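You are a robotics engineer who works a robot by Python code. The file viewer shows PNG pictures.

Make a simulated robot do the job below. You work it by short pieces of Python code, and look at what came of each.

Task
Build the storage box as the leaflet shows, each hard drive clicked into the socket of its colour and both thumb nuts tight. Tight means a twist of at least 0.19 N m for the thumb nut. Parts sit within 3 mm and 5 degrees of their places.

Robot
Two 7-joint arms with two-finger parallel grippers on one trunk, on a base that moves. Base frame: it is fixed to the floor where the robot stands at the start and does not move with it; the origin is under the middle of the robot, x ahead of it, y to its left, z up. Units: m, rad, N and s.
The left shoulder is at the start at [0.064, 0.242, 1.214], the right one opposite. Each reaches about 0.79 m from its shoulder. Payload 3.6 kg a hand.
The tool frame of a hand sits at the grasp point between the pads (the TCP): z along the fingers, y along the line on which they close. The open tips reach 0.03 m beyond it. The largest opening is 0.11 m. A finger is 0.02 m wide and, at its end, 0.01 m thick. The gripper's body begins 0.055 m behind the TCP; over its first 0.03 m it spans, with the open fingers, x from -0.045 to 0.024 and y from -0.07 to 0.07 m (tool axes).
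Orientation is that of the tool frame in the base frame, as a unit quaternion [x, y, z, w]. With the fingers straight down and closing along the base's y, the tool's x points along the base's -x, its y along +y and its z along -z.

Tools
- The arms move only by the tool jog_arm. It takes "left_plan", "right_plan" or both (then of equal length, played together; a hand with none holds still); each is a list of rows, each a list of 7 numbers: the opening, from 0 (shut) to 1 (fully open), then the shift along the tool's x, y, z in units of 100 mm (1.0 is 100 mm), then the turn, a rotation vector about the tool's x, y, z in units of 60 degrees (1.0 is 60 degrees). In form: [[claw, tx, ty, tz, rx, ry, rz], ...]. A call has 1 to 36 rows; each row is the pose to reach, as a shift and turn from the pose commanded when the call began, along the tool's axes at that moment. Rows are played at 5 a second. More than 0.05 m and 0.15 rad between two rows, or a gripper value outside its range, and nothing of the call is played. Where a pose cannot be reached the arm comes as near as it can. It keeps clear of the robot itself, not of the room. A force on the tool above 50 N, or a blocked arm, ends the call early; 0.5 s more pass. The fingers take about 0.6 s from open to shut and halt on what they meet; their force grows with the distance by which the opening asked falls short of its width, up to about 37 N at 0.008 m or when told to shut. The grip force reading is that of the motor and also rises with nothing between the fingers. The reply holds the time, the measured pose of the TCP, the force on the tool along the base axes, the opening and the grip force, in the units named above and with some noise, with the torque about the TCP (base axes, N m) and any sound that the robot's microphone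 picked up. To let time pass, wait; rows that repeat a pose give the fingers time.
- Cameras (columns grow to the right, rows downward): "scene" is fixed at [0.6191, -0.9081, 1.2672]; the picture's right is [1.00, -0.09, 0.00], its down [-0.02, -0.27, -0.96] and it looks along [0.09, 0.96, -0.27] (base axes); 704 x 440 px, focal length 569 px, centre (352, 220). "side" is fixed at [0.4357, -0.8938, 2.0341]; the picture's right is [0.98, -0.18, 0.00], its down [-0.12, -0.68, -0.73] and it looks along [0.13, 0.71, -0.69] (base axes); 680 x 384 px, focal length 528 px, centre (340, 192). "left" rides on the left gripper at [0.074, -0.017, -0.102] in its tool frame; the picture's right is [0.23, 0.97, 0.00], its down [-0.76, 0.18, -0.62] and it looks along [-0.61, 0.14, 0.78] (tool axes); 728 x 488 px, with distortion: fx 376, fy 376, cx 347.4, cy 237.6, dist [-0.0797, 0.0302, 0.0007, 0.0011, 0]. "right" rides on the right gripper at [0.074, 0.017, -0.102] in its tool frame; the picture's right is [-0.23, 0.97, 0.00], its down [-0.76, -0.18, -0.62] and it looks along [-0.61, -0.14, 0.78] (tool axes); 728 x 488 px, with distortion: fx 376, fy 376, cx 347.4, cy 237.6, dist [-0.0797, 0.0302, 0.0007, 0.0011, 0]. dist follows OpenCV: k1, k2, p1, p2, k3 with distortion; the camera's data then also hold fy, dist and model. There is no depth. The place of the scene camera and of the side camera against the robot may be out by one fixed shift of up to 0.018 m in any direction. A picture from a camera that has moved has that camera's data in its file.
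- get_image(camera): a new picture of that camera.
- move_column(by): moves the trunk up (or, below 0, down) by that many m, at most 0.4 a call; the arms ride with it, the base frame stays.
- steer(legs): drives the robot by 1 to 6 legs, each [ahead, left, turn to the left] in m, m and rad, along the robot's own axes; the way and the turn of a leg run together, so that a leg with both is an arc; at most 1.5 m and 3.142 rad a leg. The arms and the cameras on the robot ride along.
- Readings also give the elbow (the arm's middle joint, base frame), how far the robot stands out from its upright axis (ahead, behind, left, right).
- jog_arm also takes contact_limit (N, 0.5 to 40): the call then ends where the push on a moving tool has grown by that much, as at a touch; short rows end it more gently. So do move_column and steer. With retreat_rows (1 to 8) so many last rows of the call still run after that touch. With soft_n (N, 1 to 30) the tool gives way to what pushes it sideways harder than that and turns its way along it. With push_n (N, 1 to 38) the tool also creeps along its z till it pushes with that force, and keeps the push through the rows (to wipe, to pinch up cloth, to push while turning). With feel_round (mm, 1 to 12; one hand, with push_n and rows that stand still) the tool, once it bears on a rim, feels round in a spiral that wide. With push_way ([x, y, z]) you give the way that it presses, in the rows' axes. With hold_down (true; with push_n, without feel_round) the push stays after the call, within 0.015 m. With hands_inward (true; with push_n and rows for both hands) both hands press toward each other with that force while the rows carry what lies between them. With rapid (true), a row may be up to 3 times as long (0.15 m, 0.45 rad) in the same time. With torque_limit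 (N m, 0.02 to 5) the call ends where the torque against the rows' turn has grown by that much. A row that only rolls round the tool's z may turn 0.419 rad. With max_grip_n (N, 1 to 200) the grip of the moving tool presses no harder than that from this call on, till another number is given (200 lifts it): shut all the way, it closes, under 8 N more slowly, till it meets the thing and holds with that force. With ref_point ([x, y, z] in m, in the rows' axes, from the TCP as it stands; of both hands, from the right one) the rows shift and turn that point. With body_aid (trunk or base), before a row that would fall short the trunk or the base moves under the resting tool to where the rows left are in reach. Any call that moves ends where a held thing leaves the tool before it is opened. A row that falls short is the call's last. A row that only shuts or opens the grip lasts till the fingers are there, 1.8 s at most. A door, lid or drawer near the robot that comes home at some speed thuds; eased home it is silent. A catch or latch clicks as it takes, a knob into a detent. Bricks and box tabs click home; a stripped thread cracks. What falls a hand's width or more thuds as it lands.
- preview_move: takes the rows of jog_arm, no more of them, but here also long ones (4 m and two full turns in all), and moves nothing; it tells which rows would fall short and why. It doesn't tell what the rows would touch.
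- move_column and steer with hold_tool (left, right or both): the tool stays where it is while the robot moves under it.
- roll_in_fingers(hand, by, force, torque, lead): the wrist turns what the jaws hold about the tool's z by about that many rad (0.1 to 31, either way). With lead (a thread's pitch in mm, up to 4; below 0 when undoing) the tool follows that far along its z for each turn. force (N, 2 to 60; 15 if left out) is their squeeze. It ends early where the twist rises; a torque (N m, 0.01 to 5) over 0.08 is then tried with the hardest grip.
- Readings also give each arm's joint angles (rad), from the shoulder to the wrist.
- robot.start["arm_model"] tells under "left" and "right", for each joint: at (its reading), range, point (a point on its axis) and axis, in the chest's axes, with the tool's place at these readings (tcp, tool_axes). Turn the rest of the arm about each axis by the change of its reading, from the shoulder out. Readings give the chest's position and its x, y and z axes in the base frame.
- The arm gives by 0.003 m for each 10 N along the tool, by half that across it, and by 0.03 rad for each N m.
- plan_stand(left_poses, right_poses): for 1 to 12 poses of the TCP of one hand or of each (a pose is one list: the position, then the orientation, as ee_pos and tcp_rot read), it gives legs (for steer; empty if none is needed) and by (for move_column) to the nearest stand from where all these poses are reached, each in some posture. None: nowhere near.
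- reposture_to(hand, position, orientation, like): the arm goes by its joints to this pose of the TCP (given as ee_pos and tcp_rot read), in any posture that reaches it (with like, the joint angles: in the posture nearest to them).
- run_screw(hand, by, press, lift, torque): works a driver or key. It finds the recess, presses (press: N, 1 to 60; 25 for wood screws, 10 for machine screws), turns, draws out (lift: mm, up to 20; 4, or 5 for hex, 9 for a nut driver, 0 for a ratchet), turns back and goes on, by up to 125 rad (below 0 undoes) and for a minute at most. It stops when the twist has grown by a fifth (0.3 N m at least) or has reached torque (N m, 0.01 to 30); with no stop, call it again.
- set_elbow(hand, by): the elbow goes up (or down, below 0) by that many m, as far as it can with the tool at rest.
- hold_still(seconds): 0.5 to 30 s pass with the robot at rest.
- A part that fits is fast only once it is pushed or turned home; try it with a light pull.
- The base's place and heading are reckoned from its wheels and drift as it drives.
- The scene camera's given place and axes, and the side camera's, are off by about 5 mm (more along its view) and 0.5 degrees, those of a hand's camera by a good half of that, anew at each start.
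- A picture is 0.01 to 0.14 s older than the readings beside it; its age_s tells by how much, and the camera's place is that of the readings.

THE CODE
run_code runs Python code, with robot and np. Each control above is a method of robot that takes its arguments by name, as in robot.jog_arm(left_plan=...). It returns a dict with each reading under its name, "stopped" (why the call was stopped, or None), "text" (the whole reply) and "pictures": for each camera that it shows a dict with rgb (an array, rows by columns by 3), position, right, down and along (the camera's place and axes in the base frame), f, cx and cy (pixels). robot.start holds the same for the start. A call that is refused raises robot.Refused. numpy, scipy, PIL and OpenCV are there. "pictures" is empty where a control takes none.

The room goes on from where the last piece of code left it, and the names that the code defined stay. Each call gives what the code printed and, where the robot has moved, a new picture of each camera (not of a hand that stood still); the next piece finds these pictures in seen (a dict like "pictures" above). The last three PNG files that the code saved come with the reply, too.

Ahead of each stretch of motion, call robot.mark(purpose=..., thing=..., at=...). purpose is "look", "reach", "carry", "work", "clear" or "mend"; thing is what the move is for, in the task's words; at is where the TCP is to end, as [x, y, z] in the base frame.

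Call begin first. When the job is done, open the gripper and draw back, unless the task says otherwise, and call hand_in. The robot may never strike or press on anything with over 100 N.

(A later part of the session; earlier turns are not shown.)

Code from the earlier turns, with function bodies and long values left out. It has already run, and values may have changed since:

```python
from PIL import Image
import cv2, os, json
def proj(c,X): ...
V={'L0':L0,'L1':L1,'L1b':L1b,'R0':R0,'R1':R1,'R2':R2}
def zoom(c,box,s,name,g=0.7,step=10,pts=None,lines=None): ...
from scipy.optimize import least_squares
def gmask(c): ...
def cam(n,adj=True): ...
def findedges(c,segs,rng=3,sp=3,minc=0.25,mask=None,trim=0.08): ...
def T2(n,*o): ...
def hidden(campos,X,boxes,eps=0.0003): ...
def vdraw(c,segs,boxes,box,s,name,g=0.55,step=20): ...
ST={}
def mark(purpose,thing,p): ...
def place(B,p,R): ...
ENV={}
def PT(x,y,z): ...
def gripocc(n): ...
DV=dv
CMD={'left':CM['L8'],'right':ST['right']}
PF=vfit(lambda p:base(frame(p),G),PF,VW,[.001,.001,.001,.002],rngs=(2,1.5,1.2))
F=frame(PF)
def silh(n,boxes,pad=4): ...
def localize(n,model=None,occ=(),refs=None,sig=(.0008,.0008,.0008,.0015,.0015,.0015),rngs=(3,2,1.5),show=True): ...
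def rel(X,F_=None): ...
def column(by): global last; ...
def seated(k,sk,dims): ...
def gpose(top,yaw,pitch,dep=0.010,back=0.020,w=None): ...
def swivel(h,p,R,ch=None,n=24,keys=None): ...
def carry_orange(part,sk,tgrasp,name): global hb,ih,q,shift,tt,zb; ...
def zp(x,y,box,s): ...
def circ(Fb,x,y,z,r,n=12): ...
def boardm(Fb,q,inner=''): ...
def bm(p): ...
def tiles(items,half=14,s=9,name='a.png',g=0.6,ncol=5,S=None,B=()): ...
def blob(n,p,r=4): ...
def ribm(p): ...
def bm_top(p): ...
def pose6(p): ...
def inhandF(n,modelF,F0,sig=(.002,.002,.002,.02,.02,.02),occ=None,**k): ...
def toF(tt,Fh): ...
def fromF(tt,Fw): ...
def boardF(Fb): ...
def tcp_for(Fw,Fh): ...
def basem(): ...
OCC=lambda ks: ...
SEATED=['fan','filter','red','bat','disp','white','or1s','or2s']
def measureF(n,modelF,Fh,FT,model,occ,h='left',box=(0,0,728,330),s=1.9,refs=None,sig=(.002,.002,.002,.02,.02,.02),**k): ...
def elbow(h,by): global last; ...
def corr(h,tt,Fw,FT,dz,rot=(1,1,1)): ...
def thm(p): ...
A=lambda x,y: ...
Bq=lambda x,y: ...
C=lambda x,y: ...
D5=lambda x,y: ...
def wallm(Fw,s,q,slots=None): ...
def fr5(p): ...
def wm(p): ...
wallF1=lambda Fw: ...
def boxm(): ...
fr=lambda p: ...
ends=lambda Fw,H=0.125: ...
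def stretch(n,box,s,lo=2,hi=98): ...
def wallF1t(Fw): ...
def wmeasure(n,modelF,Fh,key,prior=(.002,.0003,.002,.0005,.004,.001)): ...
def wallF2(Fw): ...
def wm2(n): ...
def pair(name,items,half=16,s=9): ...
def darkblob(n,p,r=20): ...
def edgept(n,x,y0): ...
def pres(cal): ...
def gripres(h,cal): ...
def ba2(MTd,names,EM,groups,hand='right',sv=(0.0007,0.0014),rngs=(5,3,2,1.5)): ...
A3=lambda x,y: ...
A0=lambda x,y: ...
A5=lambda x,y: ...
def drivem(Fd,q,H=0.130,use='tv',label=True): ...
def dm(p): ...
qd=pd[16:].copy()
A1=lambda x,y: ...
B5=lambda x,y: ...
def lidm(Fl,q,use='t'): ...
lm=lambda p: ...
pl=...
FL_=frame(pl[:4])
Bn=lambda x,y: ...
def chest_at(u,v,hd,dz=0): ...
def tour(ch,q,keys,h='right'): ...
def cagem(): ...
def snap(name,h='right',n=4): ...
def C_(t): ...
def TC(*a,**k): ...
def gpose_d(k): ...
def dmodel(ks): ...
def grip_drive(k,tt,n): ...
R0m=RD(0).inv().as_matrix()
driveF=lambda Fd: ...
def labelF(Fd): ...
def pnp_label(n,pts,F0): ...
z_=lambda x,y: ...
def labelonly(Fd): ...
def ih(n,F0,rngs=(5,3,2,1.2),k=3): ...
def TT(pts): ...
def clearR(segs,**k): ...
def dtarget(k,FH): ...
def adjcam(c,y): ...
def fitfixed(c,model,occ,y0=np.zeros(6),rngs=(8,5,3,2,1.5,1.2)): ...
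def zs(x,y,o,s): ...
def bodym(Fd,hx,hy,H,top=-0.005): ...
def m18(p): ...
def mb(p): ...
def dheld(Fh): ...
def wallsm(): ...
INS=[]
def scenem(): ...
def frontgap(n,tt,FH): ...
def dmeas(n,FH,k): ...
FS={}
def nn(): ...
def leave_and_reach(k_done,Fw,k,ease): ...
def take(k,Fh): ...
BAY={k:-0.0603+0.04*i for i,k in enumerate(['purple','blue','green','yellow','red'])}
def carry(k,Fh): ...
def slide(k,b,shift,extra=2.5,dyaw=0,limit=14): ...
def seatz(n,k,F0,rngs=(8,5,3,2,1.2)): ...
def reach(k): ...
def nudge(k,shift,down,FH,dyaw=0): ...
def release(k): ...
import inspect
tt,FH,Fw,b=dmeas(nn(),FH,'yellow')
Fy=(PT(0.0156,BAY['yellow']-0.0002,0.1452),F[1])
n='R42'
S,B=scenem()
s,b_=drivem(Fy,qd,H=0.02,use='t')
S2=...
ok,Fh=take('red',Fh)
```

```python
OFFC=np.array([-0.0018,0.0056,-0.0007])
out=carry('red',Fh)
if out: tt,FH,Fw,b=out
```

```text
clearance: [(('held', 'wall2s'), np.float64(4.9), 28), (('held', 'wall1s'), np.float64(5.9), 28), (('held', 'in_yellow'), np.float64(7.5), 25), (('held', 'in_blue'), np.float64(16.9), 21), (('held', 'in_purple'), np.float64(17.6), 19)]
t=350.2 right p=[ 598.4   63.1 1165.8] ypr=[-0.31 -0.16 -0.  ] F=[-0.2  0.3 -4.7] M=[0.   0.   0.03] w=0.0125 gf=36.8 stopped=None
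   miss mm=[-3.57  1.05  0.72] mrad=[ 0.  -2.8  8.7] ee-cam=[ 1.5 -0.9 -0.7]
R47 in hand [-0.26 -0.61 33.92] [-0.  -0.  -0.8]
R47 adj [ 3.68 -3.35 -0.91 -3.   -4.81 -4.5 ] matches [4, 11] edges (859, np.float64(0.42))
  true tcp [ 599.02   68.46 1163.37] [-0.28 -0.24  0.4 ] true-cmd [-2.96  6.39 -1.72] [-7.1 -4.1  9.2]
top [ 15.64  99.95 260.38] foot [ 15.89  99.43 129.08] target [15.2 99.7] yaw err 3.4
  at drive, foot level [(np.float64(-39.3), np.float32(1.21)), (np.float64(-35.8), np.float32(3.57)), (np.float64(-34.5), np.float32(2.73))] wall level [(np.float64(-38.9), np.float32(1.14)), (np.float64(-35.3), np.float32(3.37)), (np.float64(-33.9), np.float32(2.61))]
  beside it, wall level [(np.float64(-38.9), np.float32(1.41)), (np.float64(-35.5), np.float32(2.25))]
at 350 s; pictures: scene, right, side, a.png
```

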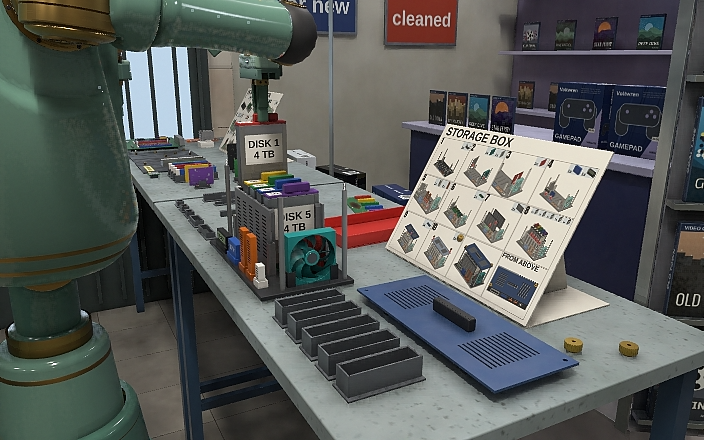

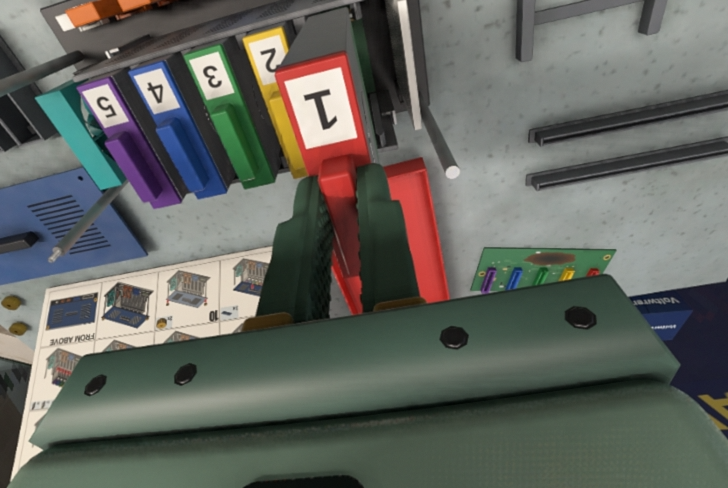

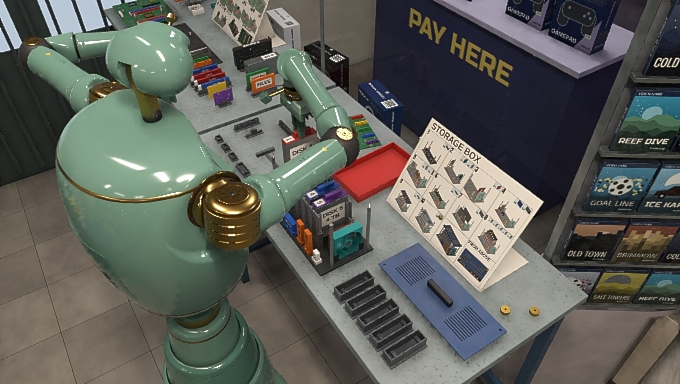

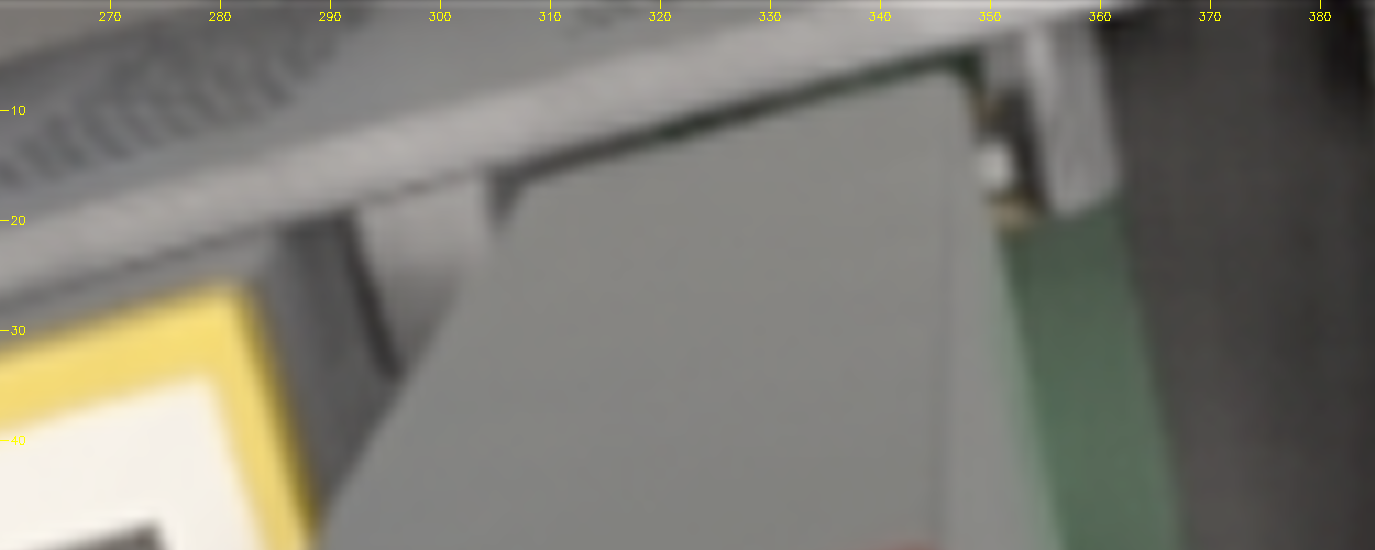

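```python
mark('work','red hard drive',CMD['right'][0]+[0,0,-0.115])
sn=slide('red',b,(-0.0002,0.0001),extra=3.5,dyaw=-0.002);print(sn)
n=nn();snap(n,n=8)
Fr=(PT(0.0156,BAY['red']-0.0002,0.1452),F[1])
S,B=scenem();S2=list(S)
for j in INS: S2+=list(labelonly(FS[j])[0])
Fh=ih(n,Fh);FH=(Fh[0]-[0,0,0.001],R0m);V[n]['extra']=silh(n,dheld(FH),pad=3)
tt=localize(n,(S2,B),place(dheld(FH),*ST['right'])+OCC(SEATED),sig=(.003,.003,.002,.003,.003,.003),rngs=(14,12,10,8,5,3,2,1.5,1.2))
for j in INS[-3:]: seatz(n,j,FS[j],rngs=(5,3,2,1.2))
seatz(n,'red',Fr,rngs=(5,3,2,1.2))
s,b_=drivem(Fr,qd,H=0.02,use='t')
vdraw(cam(n),S2+list(s)+list(labelonly(Fr)[0]),list(B)+list(b_),(0,0,600,330),2,'a.png',g=0.7)
```

```text
t=351.6 right p=[ 600.5   64.3 1152.2] ypr=[-0.79 -0.13 -0.08] F=[-0.1 -0.2 -6.9] M=[-0.03  0.02  0.01] w=0.0125 gf=37.0 stopped=None
   miss mm=[-1.25  2.08 -0.26] mrad=[ 1.4 -2.3  2.2] ee-cam=[-1.8 -2.3  0.7]
t=356.8 right p=[ 599.5   63.9 1049.7] ypr=[-0.78 -0.26 -0.12] F=[ 1.6 -0.3  3.5] M=[ 0.06 -0.05 -0.02] w=0.0125 gf=37.1 stopped=None
   miss mm=[-1.69  1.72  2.59] mrad=[ 2.  -4.5  2.4] ee-cam=[ 0.4 -1.3  0.5]
   ['left_mean force: [0.15, 0.18, 0.44]', 'right_mean force: [0.95, 1.3, 2.33]', 'heard: snap']
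True
R48 in hand [-0.25 -0.59 33.86] [-0. -0. -3.]
R48 adj [ 2.15 -2.17 -1.86  3.12 -3.06 -3.81] matches [] edges (1239, np.float64(0.47))
  true tcp [ 599.53   68.06 1048.25] [-0.72 -0.02  0.11] true-cmd [-1.65  5.89  1.15] [-1.9 -0.3  3.4]
blue cap centre [ 15.67 -21.33 144.56]
green cap centre [ 15.88  18.67 144.2 ]
yellow cap centre [ 15.9   59.2  144.45]
red cap centre [ 16.01  99.79 144.34]
at 357 s; pictures: scene, right, side, a.png
```

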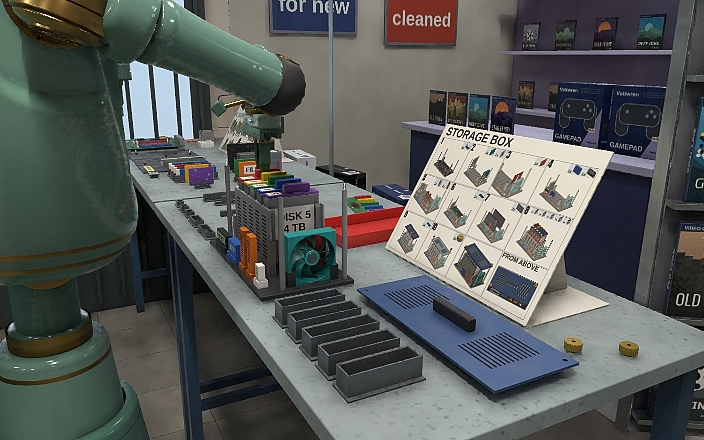

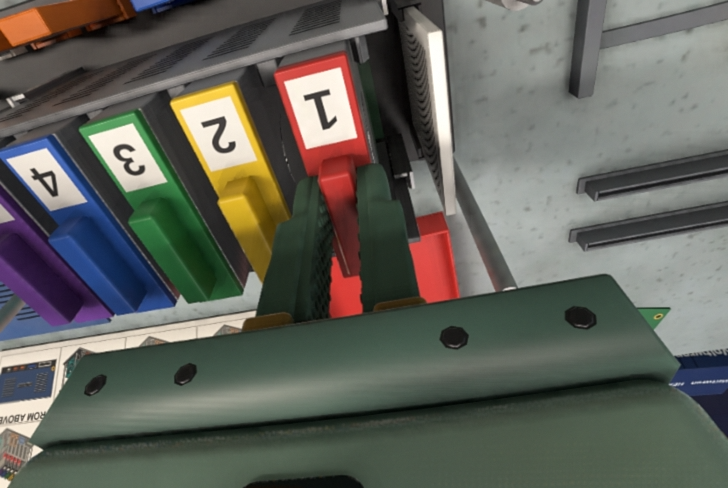

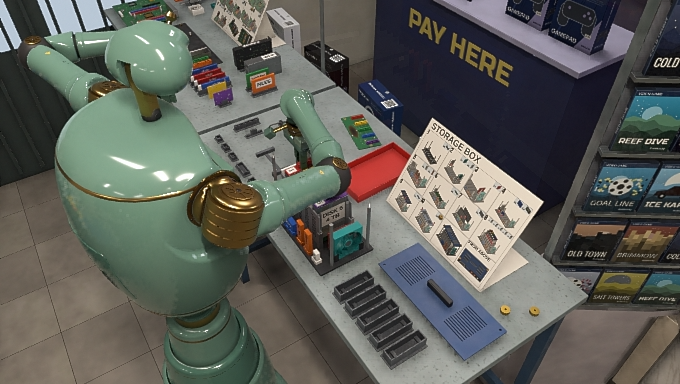

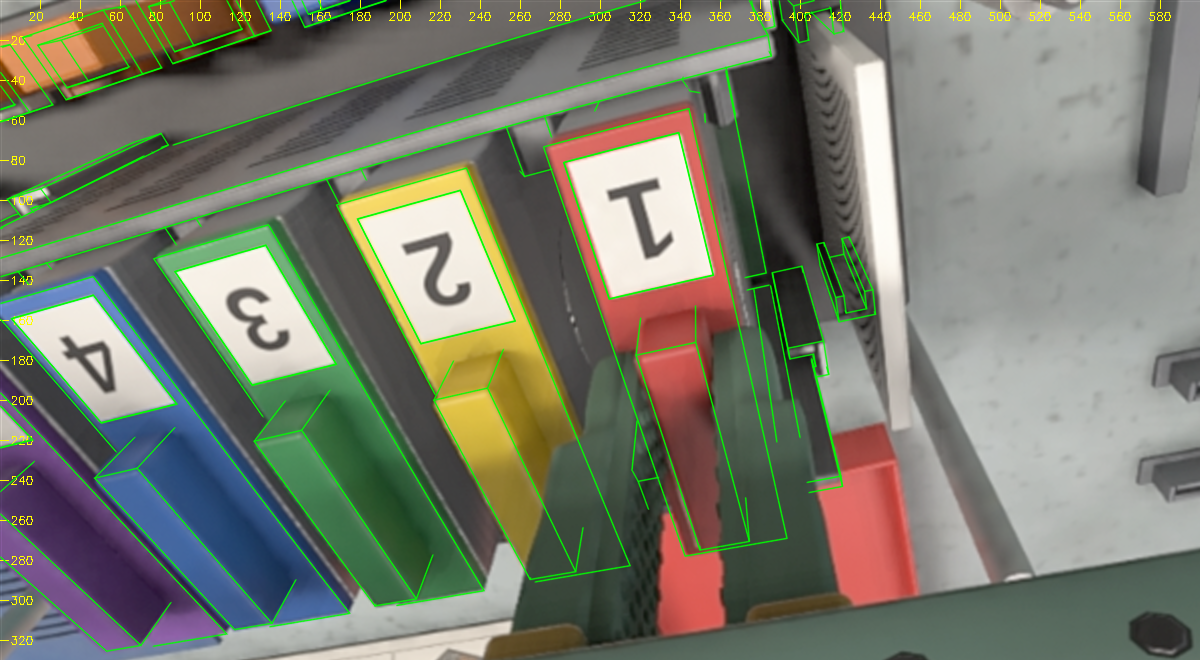

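```python
ok=release('red');print(ok)
n=nn();snap(n,n=8)
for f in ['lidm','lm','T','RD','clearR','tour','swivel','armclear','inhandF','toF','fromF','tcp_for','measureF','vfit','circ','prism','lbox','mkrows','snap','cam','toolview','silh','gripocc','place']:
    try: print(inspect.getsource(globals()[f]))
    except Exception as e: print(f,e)
print(FL_, pl if 'pl' in globals() else None, list(ENV.keys()))
```

```text
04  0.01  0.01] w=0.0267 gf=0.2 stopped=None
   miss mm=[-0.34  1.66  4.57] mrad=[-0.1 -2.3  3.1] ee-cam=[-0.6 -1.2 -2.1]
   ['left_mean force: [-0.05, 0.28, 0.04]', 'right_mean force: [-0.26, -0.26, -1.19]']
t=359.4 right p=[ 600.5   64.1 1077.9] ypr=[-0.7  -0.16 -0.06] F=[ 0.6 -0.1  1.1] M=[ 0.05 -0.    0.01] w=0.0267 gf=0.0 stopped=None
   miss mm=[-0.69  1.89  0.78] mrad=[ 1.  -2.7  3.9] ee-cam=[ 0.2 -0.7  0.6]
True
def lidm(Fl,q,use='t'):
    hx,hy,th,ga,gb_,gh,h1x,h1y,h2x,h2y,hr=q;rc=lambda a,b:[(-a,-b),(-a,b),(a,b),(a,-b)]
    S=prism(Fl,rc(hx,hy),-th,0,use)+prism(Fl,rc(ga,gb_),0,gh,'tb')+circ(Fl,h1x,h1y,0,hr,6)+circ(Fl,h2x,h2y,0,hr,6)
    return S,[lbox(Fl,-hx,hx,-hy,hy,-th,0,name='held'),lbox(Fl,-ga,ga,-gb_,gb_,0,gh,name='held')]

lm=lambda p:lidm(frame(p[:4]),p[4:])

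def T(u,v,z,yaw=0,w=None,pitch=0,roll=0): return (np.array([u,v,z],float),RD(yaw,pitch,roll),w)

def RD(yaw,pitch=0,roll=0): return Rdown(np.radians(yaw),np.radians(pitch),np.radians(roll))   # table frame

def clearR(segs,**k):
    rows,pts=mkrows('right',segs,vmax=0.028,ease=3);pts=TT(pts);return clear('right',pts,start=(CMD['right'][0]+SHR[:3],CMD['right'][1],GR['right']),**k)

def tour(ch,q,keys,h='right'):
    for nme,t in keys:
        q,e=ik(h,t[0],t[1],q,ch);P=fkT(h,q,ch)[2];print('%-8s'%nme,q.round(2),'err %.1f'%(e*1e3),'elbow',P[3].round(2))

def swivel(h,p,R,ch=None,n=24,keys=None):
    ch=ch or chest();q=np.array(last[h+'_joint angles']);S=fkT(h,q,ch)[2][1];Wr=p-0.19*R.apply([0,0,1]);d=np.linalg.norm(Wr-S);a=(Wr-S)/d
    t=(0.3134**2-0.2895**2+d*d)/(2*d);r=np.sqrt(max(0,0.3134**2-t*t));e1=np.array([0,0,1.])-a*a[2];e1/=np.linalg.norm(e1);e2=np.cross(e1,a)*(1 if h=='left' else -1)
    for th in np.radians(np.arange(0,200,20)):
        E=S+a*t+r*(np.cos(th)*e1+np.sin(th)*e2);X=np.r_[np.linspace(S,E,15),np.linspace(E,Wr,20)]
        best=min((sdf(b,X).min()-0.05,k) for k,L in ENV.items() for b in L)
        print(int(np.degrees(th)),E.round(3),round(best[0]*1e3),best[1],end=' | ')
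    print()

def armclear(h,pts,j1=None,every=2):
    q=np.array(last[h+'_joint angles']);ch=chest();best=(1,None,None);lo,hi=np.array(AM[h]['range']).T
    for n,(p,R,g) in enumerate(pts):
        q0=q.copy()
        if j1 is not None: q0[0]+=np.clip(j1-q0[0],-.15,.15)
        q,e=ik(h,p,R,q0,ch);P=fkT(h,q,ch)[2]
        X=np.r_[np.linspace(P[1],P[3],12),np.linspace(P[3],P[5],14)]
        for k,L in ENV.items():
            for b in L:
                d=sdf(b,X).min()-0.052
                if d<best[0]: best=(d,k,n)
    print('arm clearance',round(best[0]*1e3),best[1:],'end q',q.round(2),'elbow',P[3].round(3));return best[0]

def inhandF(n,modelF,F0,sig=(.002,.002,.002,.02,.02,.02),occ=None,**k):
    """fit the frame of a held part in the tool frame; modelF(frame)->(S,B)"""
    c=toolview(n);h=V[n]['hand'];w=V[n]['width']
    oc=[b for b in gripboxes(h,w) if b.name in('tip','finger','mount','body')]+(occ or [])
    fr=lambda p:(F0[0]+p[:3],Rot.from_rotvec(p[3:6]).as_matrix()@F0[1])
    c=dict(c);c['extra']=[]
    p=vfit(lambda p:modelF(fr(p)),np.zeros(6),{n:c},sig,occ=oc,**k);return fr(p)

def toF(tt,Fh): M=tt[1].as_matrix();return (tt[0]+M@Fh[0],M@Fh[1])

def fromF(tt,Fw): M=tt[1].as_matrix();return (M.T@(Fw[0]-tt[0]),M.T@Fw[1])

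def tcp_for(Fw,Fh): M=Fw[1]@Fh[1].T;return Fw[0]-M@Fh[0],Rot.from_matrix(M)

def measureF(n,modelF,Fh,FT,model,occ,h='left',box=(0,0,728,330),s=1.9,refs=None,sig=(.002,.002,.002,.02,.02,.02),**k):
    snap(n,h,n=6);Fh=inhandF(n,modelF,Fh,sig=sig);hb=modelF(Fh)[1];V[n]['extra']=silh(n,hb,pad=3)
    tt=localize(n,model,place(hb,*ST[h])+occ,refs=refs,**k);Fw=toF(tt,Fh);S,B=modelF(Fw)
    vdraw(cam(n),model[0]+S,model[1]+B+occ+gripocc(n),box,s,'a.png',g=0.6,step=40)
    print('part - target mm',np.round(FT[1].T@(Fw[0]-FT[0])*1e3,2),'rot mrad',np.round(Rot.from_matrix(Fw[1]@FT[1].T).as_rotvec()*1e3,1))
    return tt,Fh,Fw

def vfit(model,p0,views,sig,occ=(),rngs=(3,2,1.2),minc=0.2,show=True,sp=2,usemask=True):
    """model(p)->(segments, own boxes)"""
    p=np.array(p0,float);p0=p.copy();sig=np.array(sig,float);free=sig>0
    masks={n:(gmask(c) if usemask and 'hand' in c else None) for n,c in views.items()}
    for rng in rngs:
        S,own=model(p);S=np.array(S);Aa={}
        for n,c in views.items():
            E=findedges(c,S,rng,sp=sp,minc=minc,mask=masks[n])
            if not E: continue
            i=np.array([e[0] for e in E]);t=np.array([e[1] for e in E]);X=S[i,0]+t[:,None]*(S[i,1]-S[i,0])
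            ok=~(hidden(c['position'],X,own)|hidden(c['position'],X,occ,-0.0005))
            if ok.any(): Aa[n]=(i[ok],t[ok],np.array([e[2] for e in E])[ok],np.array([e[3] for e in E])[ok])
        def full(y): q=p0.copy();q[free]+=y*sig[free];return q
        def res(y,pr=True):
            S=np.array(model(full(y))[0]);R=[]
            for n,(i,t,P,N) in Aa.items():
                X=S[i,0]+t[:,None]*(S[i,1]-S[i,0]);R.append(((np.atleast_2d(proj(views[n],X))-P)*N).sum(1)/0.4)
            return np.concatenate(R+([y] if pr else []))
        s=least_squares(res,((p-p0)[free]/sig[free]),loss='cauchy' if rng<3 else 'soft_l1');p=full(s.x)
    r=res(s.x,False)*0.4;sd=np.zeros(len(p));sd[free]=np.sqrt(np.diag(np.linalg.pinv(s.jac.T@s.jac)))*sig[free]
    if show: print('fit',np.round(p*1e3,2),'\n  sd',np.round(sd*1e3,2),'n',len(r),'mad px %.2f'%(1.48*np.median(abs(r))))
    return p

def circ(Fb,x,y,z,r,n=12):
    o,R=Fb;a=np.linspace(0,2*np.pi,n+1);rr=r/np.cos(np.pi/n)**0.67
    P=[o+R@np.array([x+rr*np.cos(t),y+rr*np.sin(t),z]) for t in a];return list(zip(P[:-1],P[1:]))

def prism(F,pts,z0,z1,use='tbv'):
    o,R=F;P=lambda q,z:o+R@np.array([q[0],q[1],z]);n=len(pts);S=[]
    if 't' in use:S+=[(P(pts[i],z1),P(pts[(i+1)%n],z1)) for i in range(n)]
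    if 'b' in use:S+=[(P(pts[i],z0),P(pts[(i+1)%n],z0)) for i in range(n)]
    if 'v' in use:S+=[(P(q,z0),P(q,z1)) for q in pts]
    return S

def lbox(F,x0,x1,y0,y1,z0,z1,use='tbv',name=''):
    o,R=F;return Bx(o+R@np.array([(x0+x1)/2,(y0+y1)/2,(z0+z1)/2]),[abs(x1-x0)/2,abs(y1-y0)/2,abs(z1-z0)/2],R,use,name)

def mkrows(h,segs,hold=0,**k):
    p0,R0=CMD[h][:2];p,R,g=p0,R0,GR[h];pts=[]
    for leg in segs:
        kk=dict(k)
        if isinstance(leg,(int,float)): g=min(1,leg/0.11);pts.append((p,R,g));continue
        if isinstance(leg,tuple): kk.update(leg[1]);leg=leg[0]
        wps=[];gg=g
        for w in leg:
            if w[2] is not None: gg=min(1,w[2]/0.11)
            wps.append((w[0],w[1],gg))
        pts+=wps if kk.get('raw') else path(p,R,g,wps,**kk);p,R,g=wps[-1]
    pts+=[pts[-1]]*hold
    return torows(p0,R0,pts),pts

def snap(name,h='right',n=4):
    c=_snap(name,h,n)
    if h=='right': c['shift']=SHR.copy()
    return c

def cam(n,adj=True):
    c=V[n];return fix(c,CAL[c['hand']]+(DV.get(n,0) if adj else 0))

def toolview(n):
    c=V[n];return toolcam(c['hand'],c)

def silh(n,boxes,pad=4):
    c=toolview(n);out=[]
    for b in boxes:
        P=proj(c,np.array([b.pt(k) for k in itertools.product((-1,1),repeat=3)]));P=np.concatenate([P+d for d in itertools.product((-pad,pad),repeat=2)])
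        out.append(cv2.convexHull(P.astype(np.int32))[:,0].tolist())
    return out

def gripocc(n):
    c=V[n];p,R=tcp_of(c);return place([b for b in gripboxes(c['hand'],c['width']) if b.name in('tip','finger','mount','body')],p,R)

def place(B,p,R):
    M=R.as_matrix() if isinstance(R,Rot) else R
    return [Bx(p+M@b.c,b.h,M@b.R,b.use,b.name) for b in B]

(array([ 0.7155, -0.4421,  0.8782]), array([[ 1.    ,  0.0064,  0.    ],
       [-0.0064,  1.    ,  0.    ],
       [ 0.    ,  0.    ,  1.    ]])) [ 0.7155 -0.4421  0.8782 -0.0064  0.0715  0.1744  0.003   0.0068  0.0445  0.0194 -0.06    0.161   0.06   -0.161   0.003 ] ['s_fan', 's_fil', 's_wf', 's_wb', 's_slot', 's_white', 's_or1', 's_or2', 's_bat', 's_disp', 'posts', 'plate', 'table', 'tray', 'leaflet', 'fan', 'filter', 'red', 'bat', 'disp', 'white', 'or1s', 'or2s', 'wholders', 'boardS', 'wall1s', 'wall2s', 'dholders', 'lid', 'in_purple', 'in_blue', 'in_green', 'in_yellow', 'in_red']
at 359 s; pictures: scene, right, side
```

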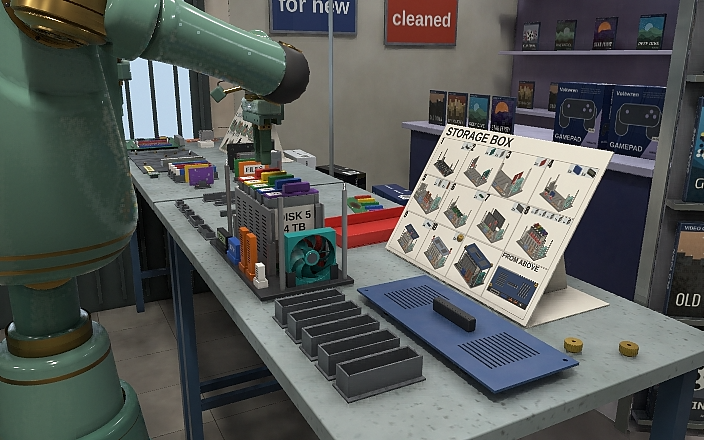

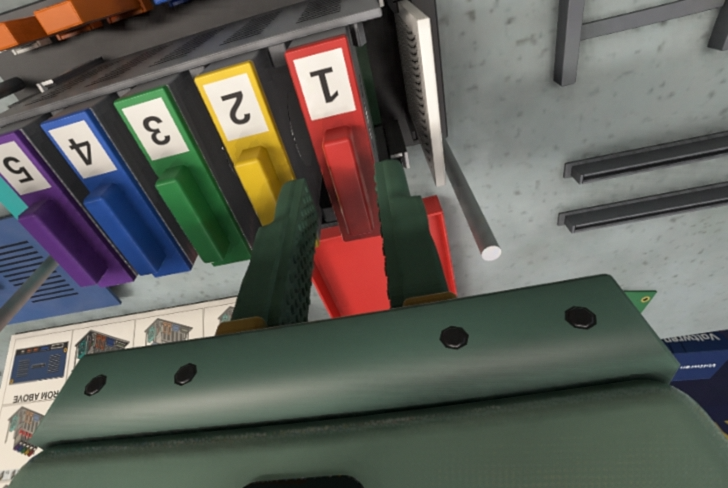

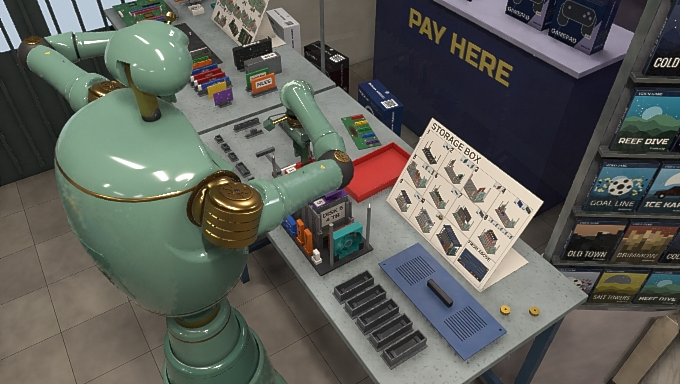

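```python
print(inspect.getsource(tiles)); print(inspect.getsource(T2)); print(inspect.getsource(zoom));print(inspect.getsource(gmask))
SFL=PT(-0.045,0.161,1.043-PF[2]);SBR=PT(0.075,-0.161,1.043-PF[2]);print(SFL,SBR)
def vis(X):
    out=[]
    for n in V:
        if 'hand' not in V[n]: continue
        c=cam(n);d=(X-c['position'])@c['along']
        if d<0.03: continue
        P=np.atleast_2d(proj(c,X[None]))[0]
        r=np.linalg.norm(X-c['position'])
        if 8<P[0]<720 and 8<P[1]<480 and d/r>0.6 and not hidden(c['position'],X[None],gripocc(n))[0]: out.append((n,P.round().astype(int).tolist(),round(r,3),n in DV))
    return out
print(vis(SFL));print(vis(SBR))
```

```text
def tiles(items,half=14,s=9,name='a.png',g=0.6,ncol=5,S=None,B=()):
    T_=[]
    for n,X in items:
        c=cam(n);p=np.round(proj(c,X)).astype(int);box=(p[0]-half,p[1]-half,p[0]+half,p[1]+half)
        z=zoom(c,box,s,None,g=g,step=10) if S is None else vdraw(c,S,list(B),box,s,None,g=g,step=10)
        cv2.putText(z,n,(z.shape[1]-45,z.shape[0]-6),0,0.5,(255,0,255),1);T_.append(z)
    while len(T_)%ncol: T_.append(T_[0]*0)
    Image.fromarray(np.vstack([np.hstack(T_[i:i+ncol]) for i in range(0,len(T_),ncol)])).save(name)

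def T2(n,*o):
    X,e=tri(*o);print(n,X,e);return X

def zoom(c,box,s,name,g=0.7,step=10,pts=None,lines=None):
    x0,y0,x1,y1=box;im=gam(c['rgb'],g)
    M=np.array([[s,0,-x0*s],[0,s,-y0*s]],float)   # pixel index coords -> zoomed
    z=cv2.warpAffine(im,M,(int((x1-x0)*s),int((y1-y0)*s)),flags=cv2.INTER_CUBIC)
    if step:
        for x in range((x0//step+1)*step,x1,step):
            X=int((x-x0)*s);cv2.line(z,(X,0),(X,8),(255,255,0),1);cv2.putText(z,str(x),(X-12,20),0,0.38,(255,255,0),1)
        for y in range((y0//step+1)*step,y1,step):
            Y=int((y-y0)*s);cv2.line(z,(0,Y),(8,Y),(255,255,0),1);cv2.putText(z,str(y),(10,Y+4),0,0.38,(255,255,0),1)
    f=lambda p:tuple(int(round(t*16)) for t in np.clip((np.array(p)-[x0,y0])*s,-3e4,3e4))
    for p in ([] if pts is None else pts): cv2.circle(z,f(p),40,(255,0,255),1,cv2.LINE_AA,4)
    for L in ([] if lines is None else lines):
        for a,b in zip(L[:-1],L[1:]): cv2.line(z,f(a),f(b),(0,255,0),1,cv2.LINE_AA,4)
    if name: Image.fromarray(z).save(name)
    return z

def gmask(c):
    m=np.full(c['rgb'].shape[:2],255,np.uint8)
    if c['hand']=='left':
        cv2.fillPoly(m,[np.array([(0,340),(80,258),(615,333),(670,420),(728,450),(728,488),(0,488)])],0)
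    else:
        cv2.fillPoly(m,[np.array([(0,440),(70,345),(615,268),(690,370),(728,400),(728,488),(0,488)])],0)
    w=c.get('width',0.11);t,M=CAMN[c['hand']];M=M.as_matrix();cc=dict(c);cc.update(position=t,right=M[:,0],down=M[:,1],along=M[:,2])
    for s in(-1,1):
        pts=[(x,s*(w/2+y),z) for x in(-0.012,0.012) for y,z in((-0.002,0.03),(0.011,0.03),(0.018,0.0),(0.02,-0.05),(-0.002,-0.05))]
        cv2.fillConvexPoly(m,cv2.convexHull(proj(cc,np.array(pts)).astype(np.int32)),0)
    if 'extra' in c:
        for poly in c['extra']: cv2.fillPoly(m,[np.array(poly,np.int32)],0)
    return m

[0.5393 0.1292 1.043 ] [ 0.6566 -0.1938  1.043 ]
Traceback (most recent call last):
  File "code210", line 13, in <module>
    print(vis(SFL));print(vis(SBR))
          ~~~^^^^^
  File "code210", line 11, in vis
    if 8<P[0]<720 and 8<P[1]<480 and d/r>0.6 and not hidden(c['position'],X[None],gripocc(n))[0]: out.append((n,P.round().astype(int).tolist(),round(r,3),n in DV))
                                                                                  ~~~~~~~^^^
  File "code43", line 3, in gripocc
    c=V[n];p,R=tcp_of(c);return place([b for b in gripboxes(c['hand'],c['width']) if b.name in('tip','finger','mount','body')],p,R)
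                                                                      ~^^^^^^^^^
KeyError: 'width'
at 359 s; pictures: none, as the robot has not moved
```

```python
for n in V:
    if 'hand' in V[n] and 'width' not in V[n]: V[n]['width']=0.11
a=vis(SFL);b_=vis(SBR);print(a);print(b_)
a=sorted(a,key=lambda t:t[2])[:10];b_=sorted(b_,key=lambda t:t[2])[:10]
tiles([(t[0],SFL-[0,0,.002]) for t in a],half=20,s=7,name='a.png')
tiles([(t[0],SBR-[0,0,.002]) for t in b_],half=20,s=7,name='b.png')
```

```text
[('L0', [261, 263], np.float64(0.353), True), ('L1', [231, 102], np.float64(0.279), True), ('L1b', [230, 101], np.float64(0.279), False), ('L3', [572, 242], np.float64(0.278), True), ('L12', [451, 47], np.float64(0.118), True), ('L13', [531, 147], np.float64(0.067), False), ('L60', [204, 275], np.float64(0.316), False)]
[('R3', [713, 210], np.float64(0.427), True), ('L10', [189, 241], np.float64(0.204), True), ('L19', [230, 204], np.float64(0.224), True), ('R4', [640, 157], np.float64(0.49), True), ('R5', [639, 157], np.float64(0.491), True), ('R6', [446, 109], np.float64(0.378), True), ('R7', [655, 189], np.float64(0.352), True), ('R17', [601, 156], np.float64(0.379), False), ('R18', [232, 221], np.float64(0.292), True), ('R19', [229, 225], np.float64(0.286), True), ('R20', [225, 237], np.float64(0.274), True), ('R23', [702, 356], np.float64(0.251), False), ('R24', [716, 364], np.float64(0.248), False), ('R25', [718, 365], np.float64(0.249), False), ('R26', [672, 308], np.float64(0.264), False), ('R27', [181, 231], np.float64(0.306), True), ('R29', [171, 321], np.float64(0.216), True), ('R34', [136, 242], np.float64(0.332), True), ('R35', [136, 241], np.float64(0.328), True), ('R41', [94, 248], np.float64(0.357), True), ('R47', [54, 257], np.float64(0.384), True)]
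at 359 s; pictures: a.png, b.png
```

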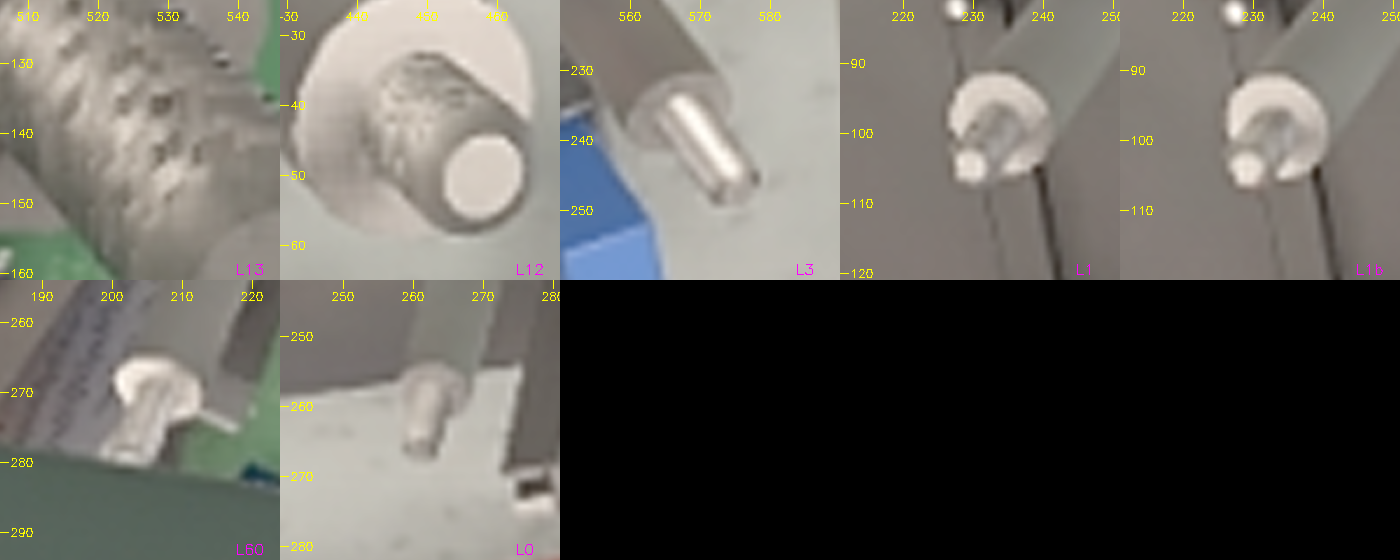

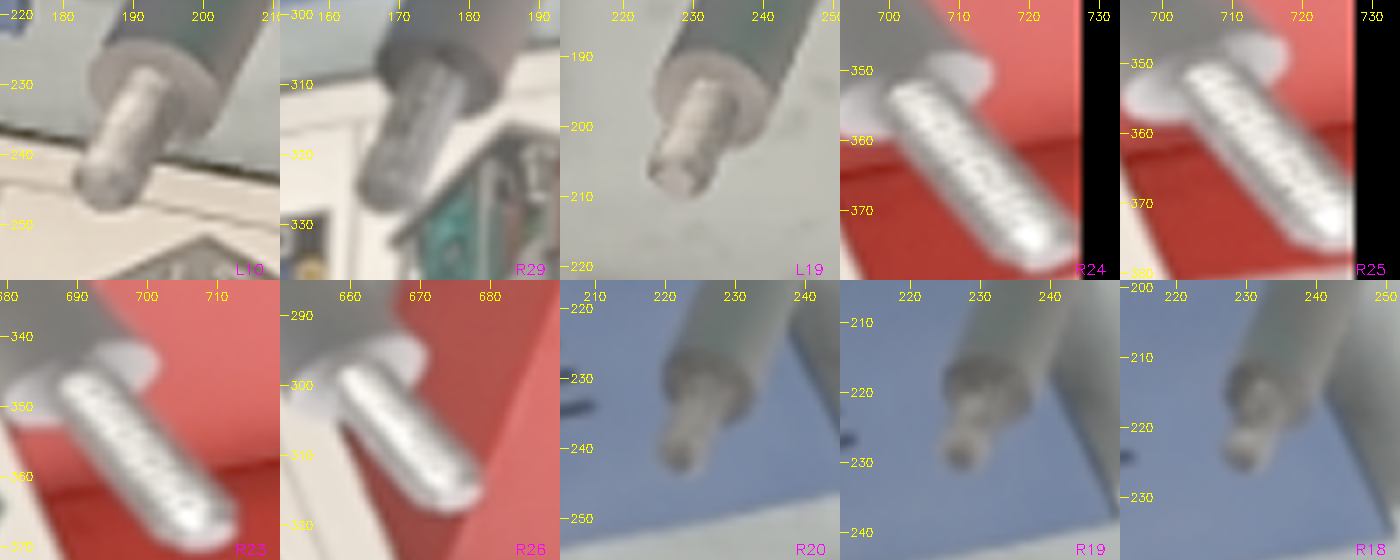

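```python
def studm(p,cpos):
    x,y,zp,zt,rp,rs,rt=p;Fb=(np.array([x,y,0.]),np.eye(3))
    S=circ(Fb,0,0,zp,rp,14)+circ(Fb,0,0,zt,rt,8)
    d=np.array([x,y])-cpos[:2];D=np.linalg.norm(d);d/=D;t=np.array([-d[1],d[0]])
    for r,z0,z1 in((rs,zp+0.0005,zt-0.001),(rp,zp-0.04,zp)):
        for s in(-1,1):
            a=np.arcsin(r/D);q=np.array([x,y])+r*(s*t*np.cos(a)-d*np.sin(a));S.append((np.r_[q,z0],np.r_[q,z1]))
    return S
def fitstud(p0,names,sig,rngs=(3,2,1.5,1.2)):
    p=np.array(p0,float);p0=p.copy();sig=np.array(sig)
    for rng in rngs:
        A={}
        for n in names:
            c=cam(n);S=np.array(studm(p,c['position']));E=findedges(c,S,rng,sp=1,minc=0.12,mask=None)
            if not E: continue
            i=np.array([e[0] for e in E]);t=np.array([e[1] for e in E]);X=S[i,0]+t[:,None]*(S[i,1]-S[i,0])
            # hide post rim behind stud
            ax=np.linspace([p[0],p[1],p[2]],[p[0],p[1],p[3]],10);PA=proj(c,ax);PX=proj(c,X);rpx=p[5]*376/((ax[0]-c['position'])@c['along'])
            ok=~((i<14)&(np.linalg.norm(PX[:,None]-PA[None],axis=2).min(1)<rpx*1.3))
            A[n]=(c,i[ok],t[ok],np.array([e[2] for e in E])[ok],np.array([e[3] for e in E])[ok])
        def res(y):
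            q=p0+y[:7]*sig;R=[y]
            for j,(n,(c,i,t,P,N)) in enumerate(A.items()):
                S=np.array(studm(q,c['position']));X=S[i,0]+t[:,None]*(S[i,1]-S[i,0]);R.append(min(1,np.sqrt(30/len(i)))*((proj(c,X)+y[7+2*j:9+2*j]*0.7-P)*N).sum(1)/0.4)
            return np.concatenate(R)
        s=least_squares(res,np.r_[(p-p0)/sig,np.zeros(2*len(A))],loss='soft_l1');p=p0+s.x[:7]*sig
    print(np.round(p*1e3,2),rel(np.r_[p[:3]]),'view offs px',{n:(s.x[7+2*j:9+2*j]*0.7).round(1).tolist() for j,n in enumerate(A)});return p
sg=[.002,.002,.002,.002,.0005,.0005,.0005]
pFL=fitstud([0.5393,0.1292,1.037,1.048,.005,.0025,.0016],['L0','L1','L3','L12'],sg)
pBR=fitstud([0.6566,-0.1938,1.037,1.048,.005,.0025,.0016],['L10','L19','R6','R7','R18','R19','R20','R27','R29','R34','R35','R41'],sg)
def st_tiles(p,names,name):
    T_=[]
    for n in names:
        c=cam(n);P=np.round(proj(c,np.r_[p[:2],p[2]+.004])).astype(int);z=vdraw(c,studm(p,c['position']),[],(P[0]-20,P[1]-20,P[0]+20,P[1]+20),7,None,g=0.7,step=10);cv2.putText(z,n,(230,272),0,0.5,(255,0,255),1);T_.append(z)
    while len(T_)%5:T_.append(T_[0]*0)
    Image.fromarray(np.vstack([np.hstack(T_[i:i+5]) for i in range(0,len(T_),5)])).save(name)
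st_tiles(pFL,['L0','L1','L3','L12'],'a.png');st_tiles(pBR,['L10','L19','R6','R7','R18','R20','R27','R29','R34','R41'],'b.png')
print(np.linalg.norm(pFL[:2]-pBR[:2]),np.hypot(.12,.322))
```

```text
[ 539.01  129.89 1035.68 1047.79    4.96    2.4     1.49] [-45.28 161.72 165.61] view offs px {'L0': [0.2, -0.1], 'L1': [-0.2, 0.5], 'L3': [-0.1, 0.2], 'L12': [-0.2, 0.1]}
[ 655.84 -193.77 1037.55 1048.02    4.9     2.27    1.6 ] [  74.22 -160.96  167.48] view offs px {'L10': [-0.1, -1.0], 'L19': [-0.2, -1.0], 'R6': [-0.8, 0.5], 'R7': [-0.2, -0.1], 'R18': [0.1, 0.2], 'R19': [0.2, 0.2], 'R20': [0.1, -0.2], 'R27': [0.5, 0.5], 'R29': [-0.4, 0.8], 'R34': [-0.1, 0.0], 'R35': [-0.3, 0.2], 'R41': [-0.1, -0.1]}
0.34409634324385874 0.34363352572180733
at 359 s; pictures: a.png, b.png
```

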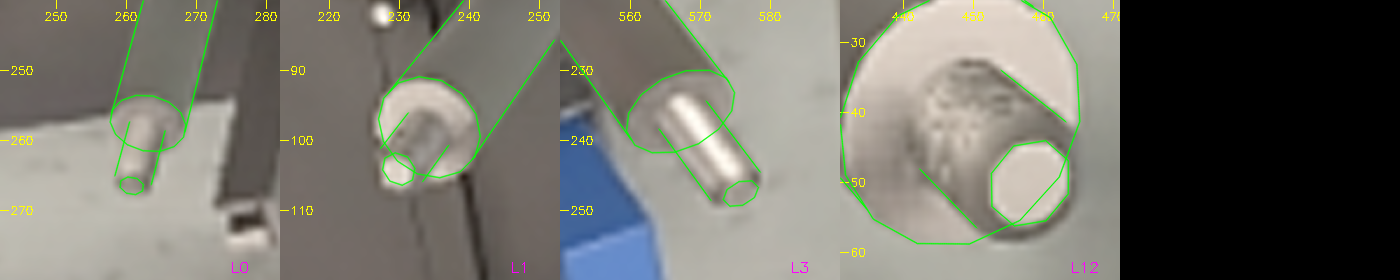

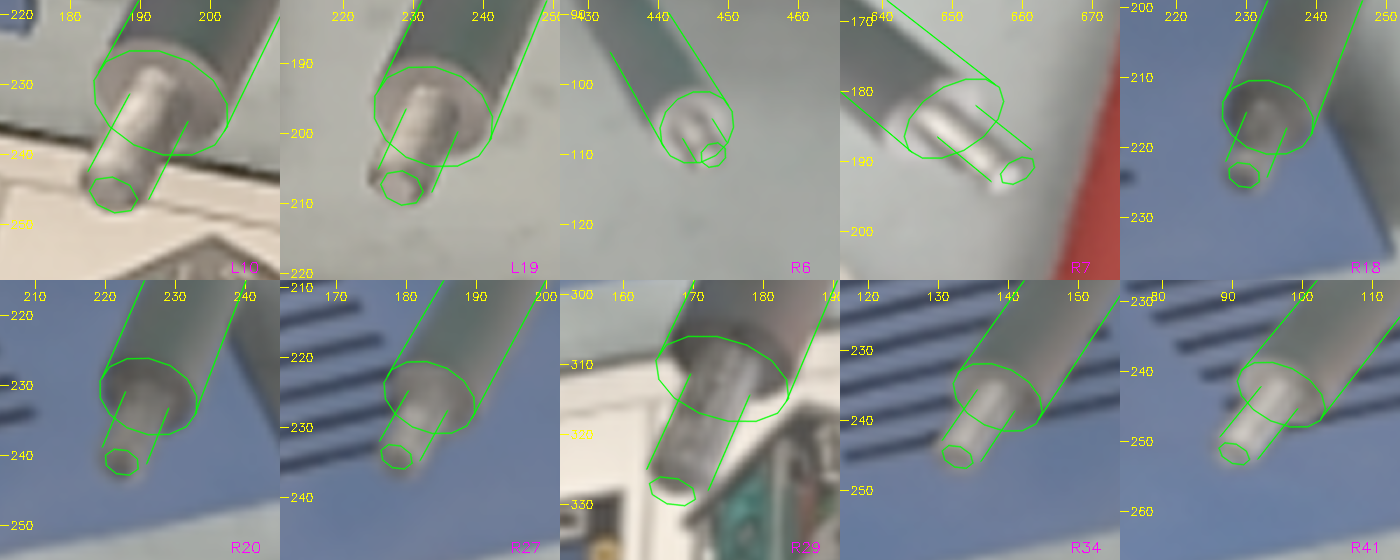

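```python
sg2=[.002,.002,.0002,.0002,.0002,.0002,.0002]
pBR=fitstud([0.6566,-0.1938,1.0358,1.0478,.005,.0024,.0015],['L10','L19','R18','R19','R20','R27','R29','R34','R35','R41'],sg2)
H1=FL_[0]+FL_[1]@[-0.06,0.161,0];H2=FL_[0]+FL_[1]@[0.06,-0.161,0]
a=sorted(vis(H1),key=lambda t:t[2]);b_=sorted(vis(H2),key=lambda t:t[2]);print(a[:12]);print(b_[:12])
tiles([(t[0],H1) for t in a[:10]]+[(t[0],H2) for t in b_[:5]],half=14,s=10,name='a.png')
c_=sorted(vis(FL_[0]+[0,0,.02]),key=lambda t:t[2]);print(c_)
zoom(V['R46'],(190,130,600,330),3.3,'b.png',g=0.6)
```

```text
[ 656.53 -194.31 1035.87 1047.8     4.92    2.3     1.5 ] [  74.91 -161.5   165.8 ] view offs px {'L10': [0.1, -0.4], 'L19': [0.1, -0.4], 'R18': [-0.2, 0.6], 'R19': [0.0, 0.6], 'R20': [-0.2, 0.3], 'R27': [0.1, 0.9], 'R29': [0.4, -1.3], 'R34': [-0.8, 0.4], 'R35': [-1.0, 0.6], 'R41': [-0.4, -0.3]}
[('L9', [157, 185], np.float64(0.253), True), ('L18', [110, 165], np.float64(0.257), True), ('L17', [112, 163], np.float64(0.259), True), ('L16', [113, 162], np.float64(0.261), True), ('L15', [119, 155], np.float64(0.271), True), ('L8', [177, 161], np.float64(0.282), True), ('L26', [503, 293], np.float64(0.317), True), ('R24', [453, 205], np.float64(0.322), False), ('R25', [454, 205], np.float64(0.322), False), ('R23', [450, 203], np.float64(0.328), False), ('R9', [521, 193], np.float64(0.334), True), ('R14', [521, 194], np.float64(0.335), False)]
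[('R11', [227, 315], np.float64(0.477), True), ('R10', [227, 315], np.float64(0.479), False), ('R16', [227, 312], np.float64(0.48), False), ('R1', [383, 211], np.float64(0.503), True), ('R26', [189, 322], np.float64(0.505), False), ('R40', [150, 328], np.float64(0.536), False), ('R7', [244, 256], np.float64(0.545), True), ('R3', [301, 263], np.float64(0.562), True), ('R17', [243, 233], np.float64(0.586), False), ('R6', [105, 93], np.float64(0.628), True), ('R4', [307, 224], np.float64(0.637), True), ('R5', [307, 223], np.float64(0.638), True)]
[('R31', [470, 271], np.float64(0.346), False), ('R32', [470, 271], np.float64(0.346), False), ('R9', [346, 293], np.float64(0.348), True), ('R14', [346, 294], np.float64(0.348), False), ('R30', [467, 267], np.float64(0.348), False), ('R15', [347, 290], np.float64(0.351), False), ('R8', [348, 289], np.float64(0.353), True), ('R13', [345, 284], np.float64(0.354), True), ('R12', [348, 283], np.float64(0.355), False), ('R11', [345, 268], np.float64(0.372), True), ('R33', [461, 247], np.float64(0.372), False), ('R10', [345, 268], np.float64(0.373), False), ('R16', [346, 265], np.float64(0.375), False), ('R39', [236, 309], np.float64(0.381), False), ('R40', [245, 286], np.float64(0.404), False), ('R7', [346, 207], np.float64(0.452), True), ('R1', [496, 125], np.float64(0.453), True), ('R3', [406, 219], np.float64(0.489), True), ('R21', [46, 299], np.float64(0.489), True), ('R22', [46, 299], np.float64(0.489), True), ('R17', [336, 185], np.float64(0.495), False), ('R29', [43, 280], np.float64(0.495), True), ('R28', [13, 302], np.float64(0.519), True), ('R6', [219, 75], np.float64(0.532), True), ('R20', [93, 239], np.float64(0.545), True), ('R19', [98, 231], np.float64(0.555), True), ('R18', [101, 228], np.float64(0.56), True), ('R4', [398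, 181], np.float64(0.57), True), ('R5', [398, 180], np.float64(0.571), True), ('R27', [72, 235], np.float64(0.583), True), ('R35', [49, 240], np.float64(0.612), True), ('R34', [49, 241], np.float64(0.615), True), ('R41', [26, 244], np.float64(0.644), True)]
at 359 s; pictures: a.png, b.png
```

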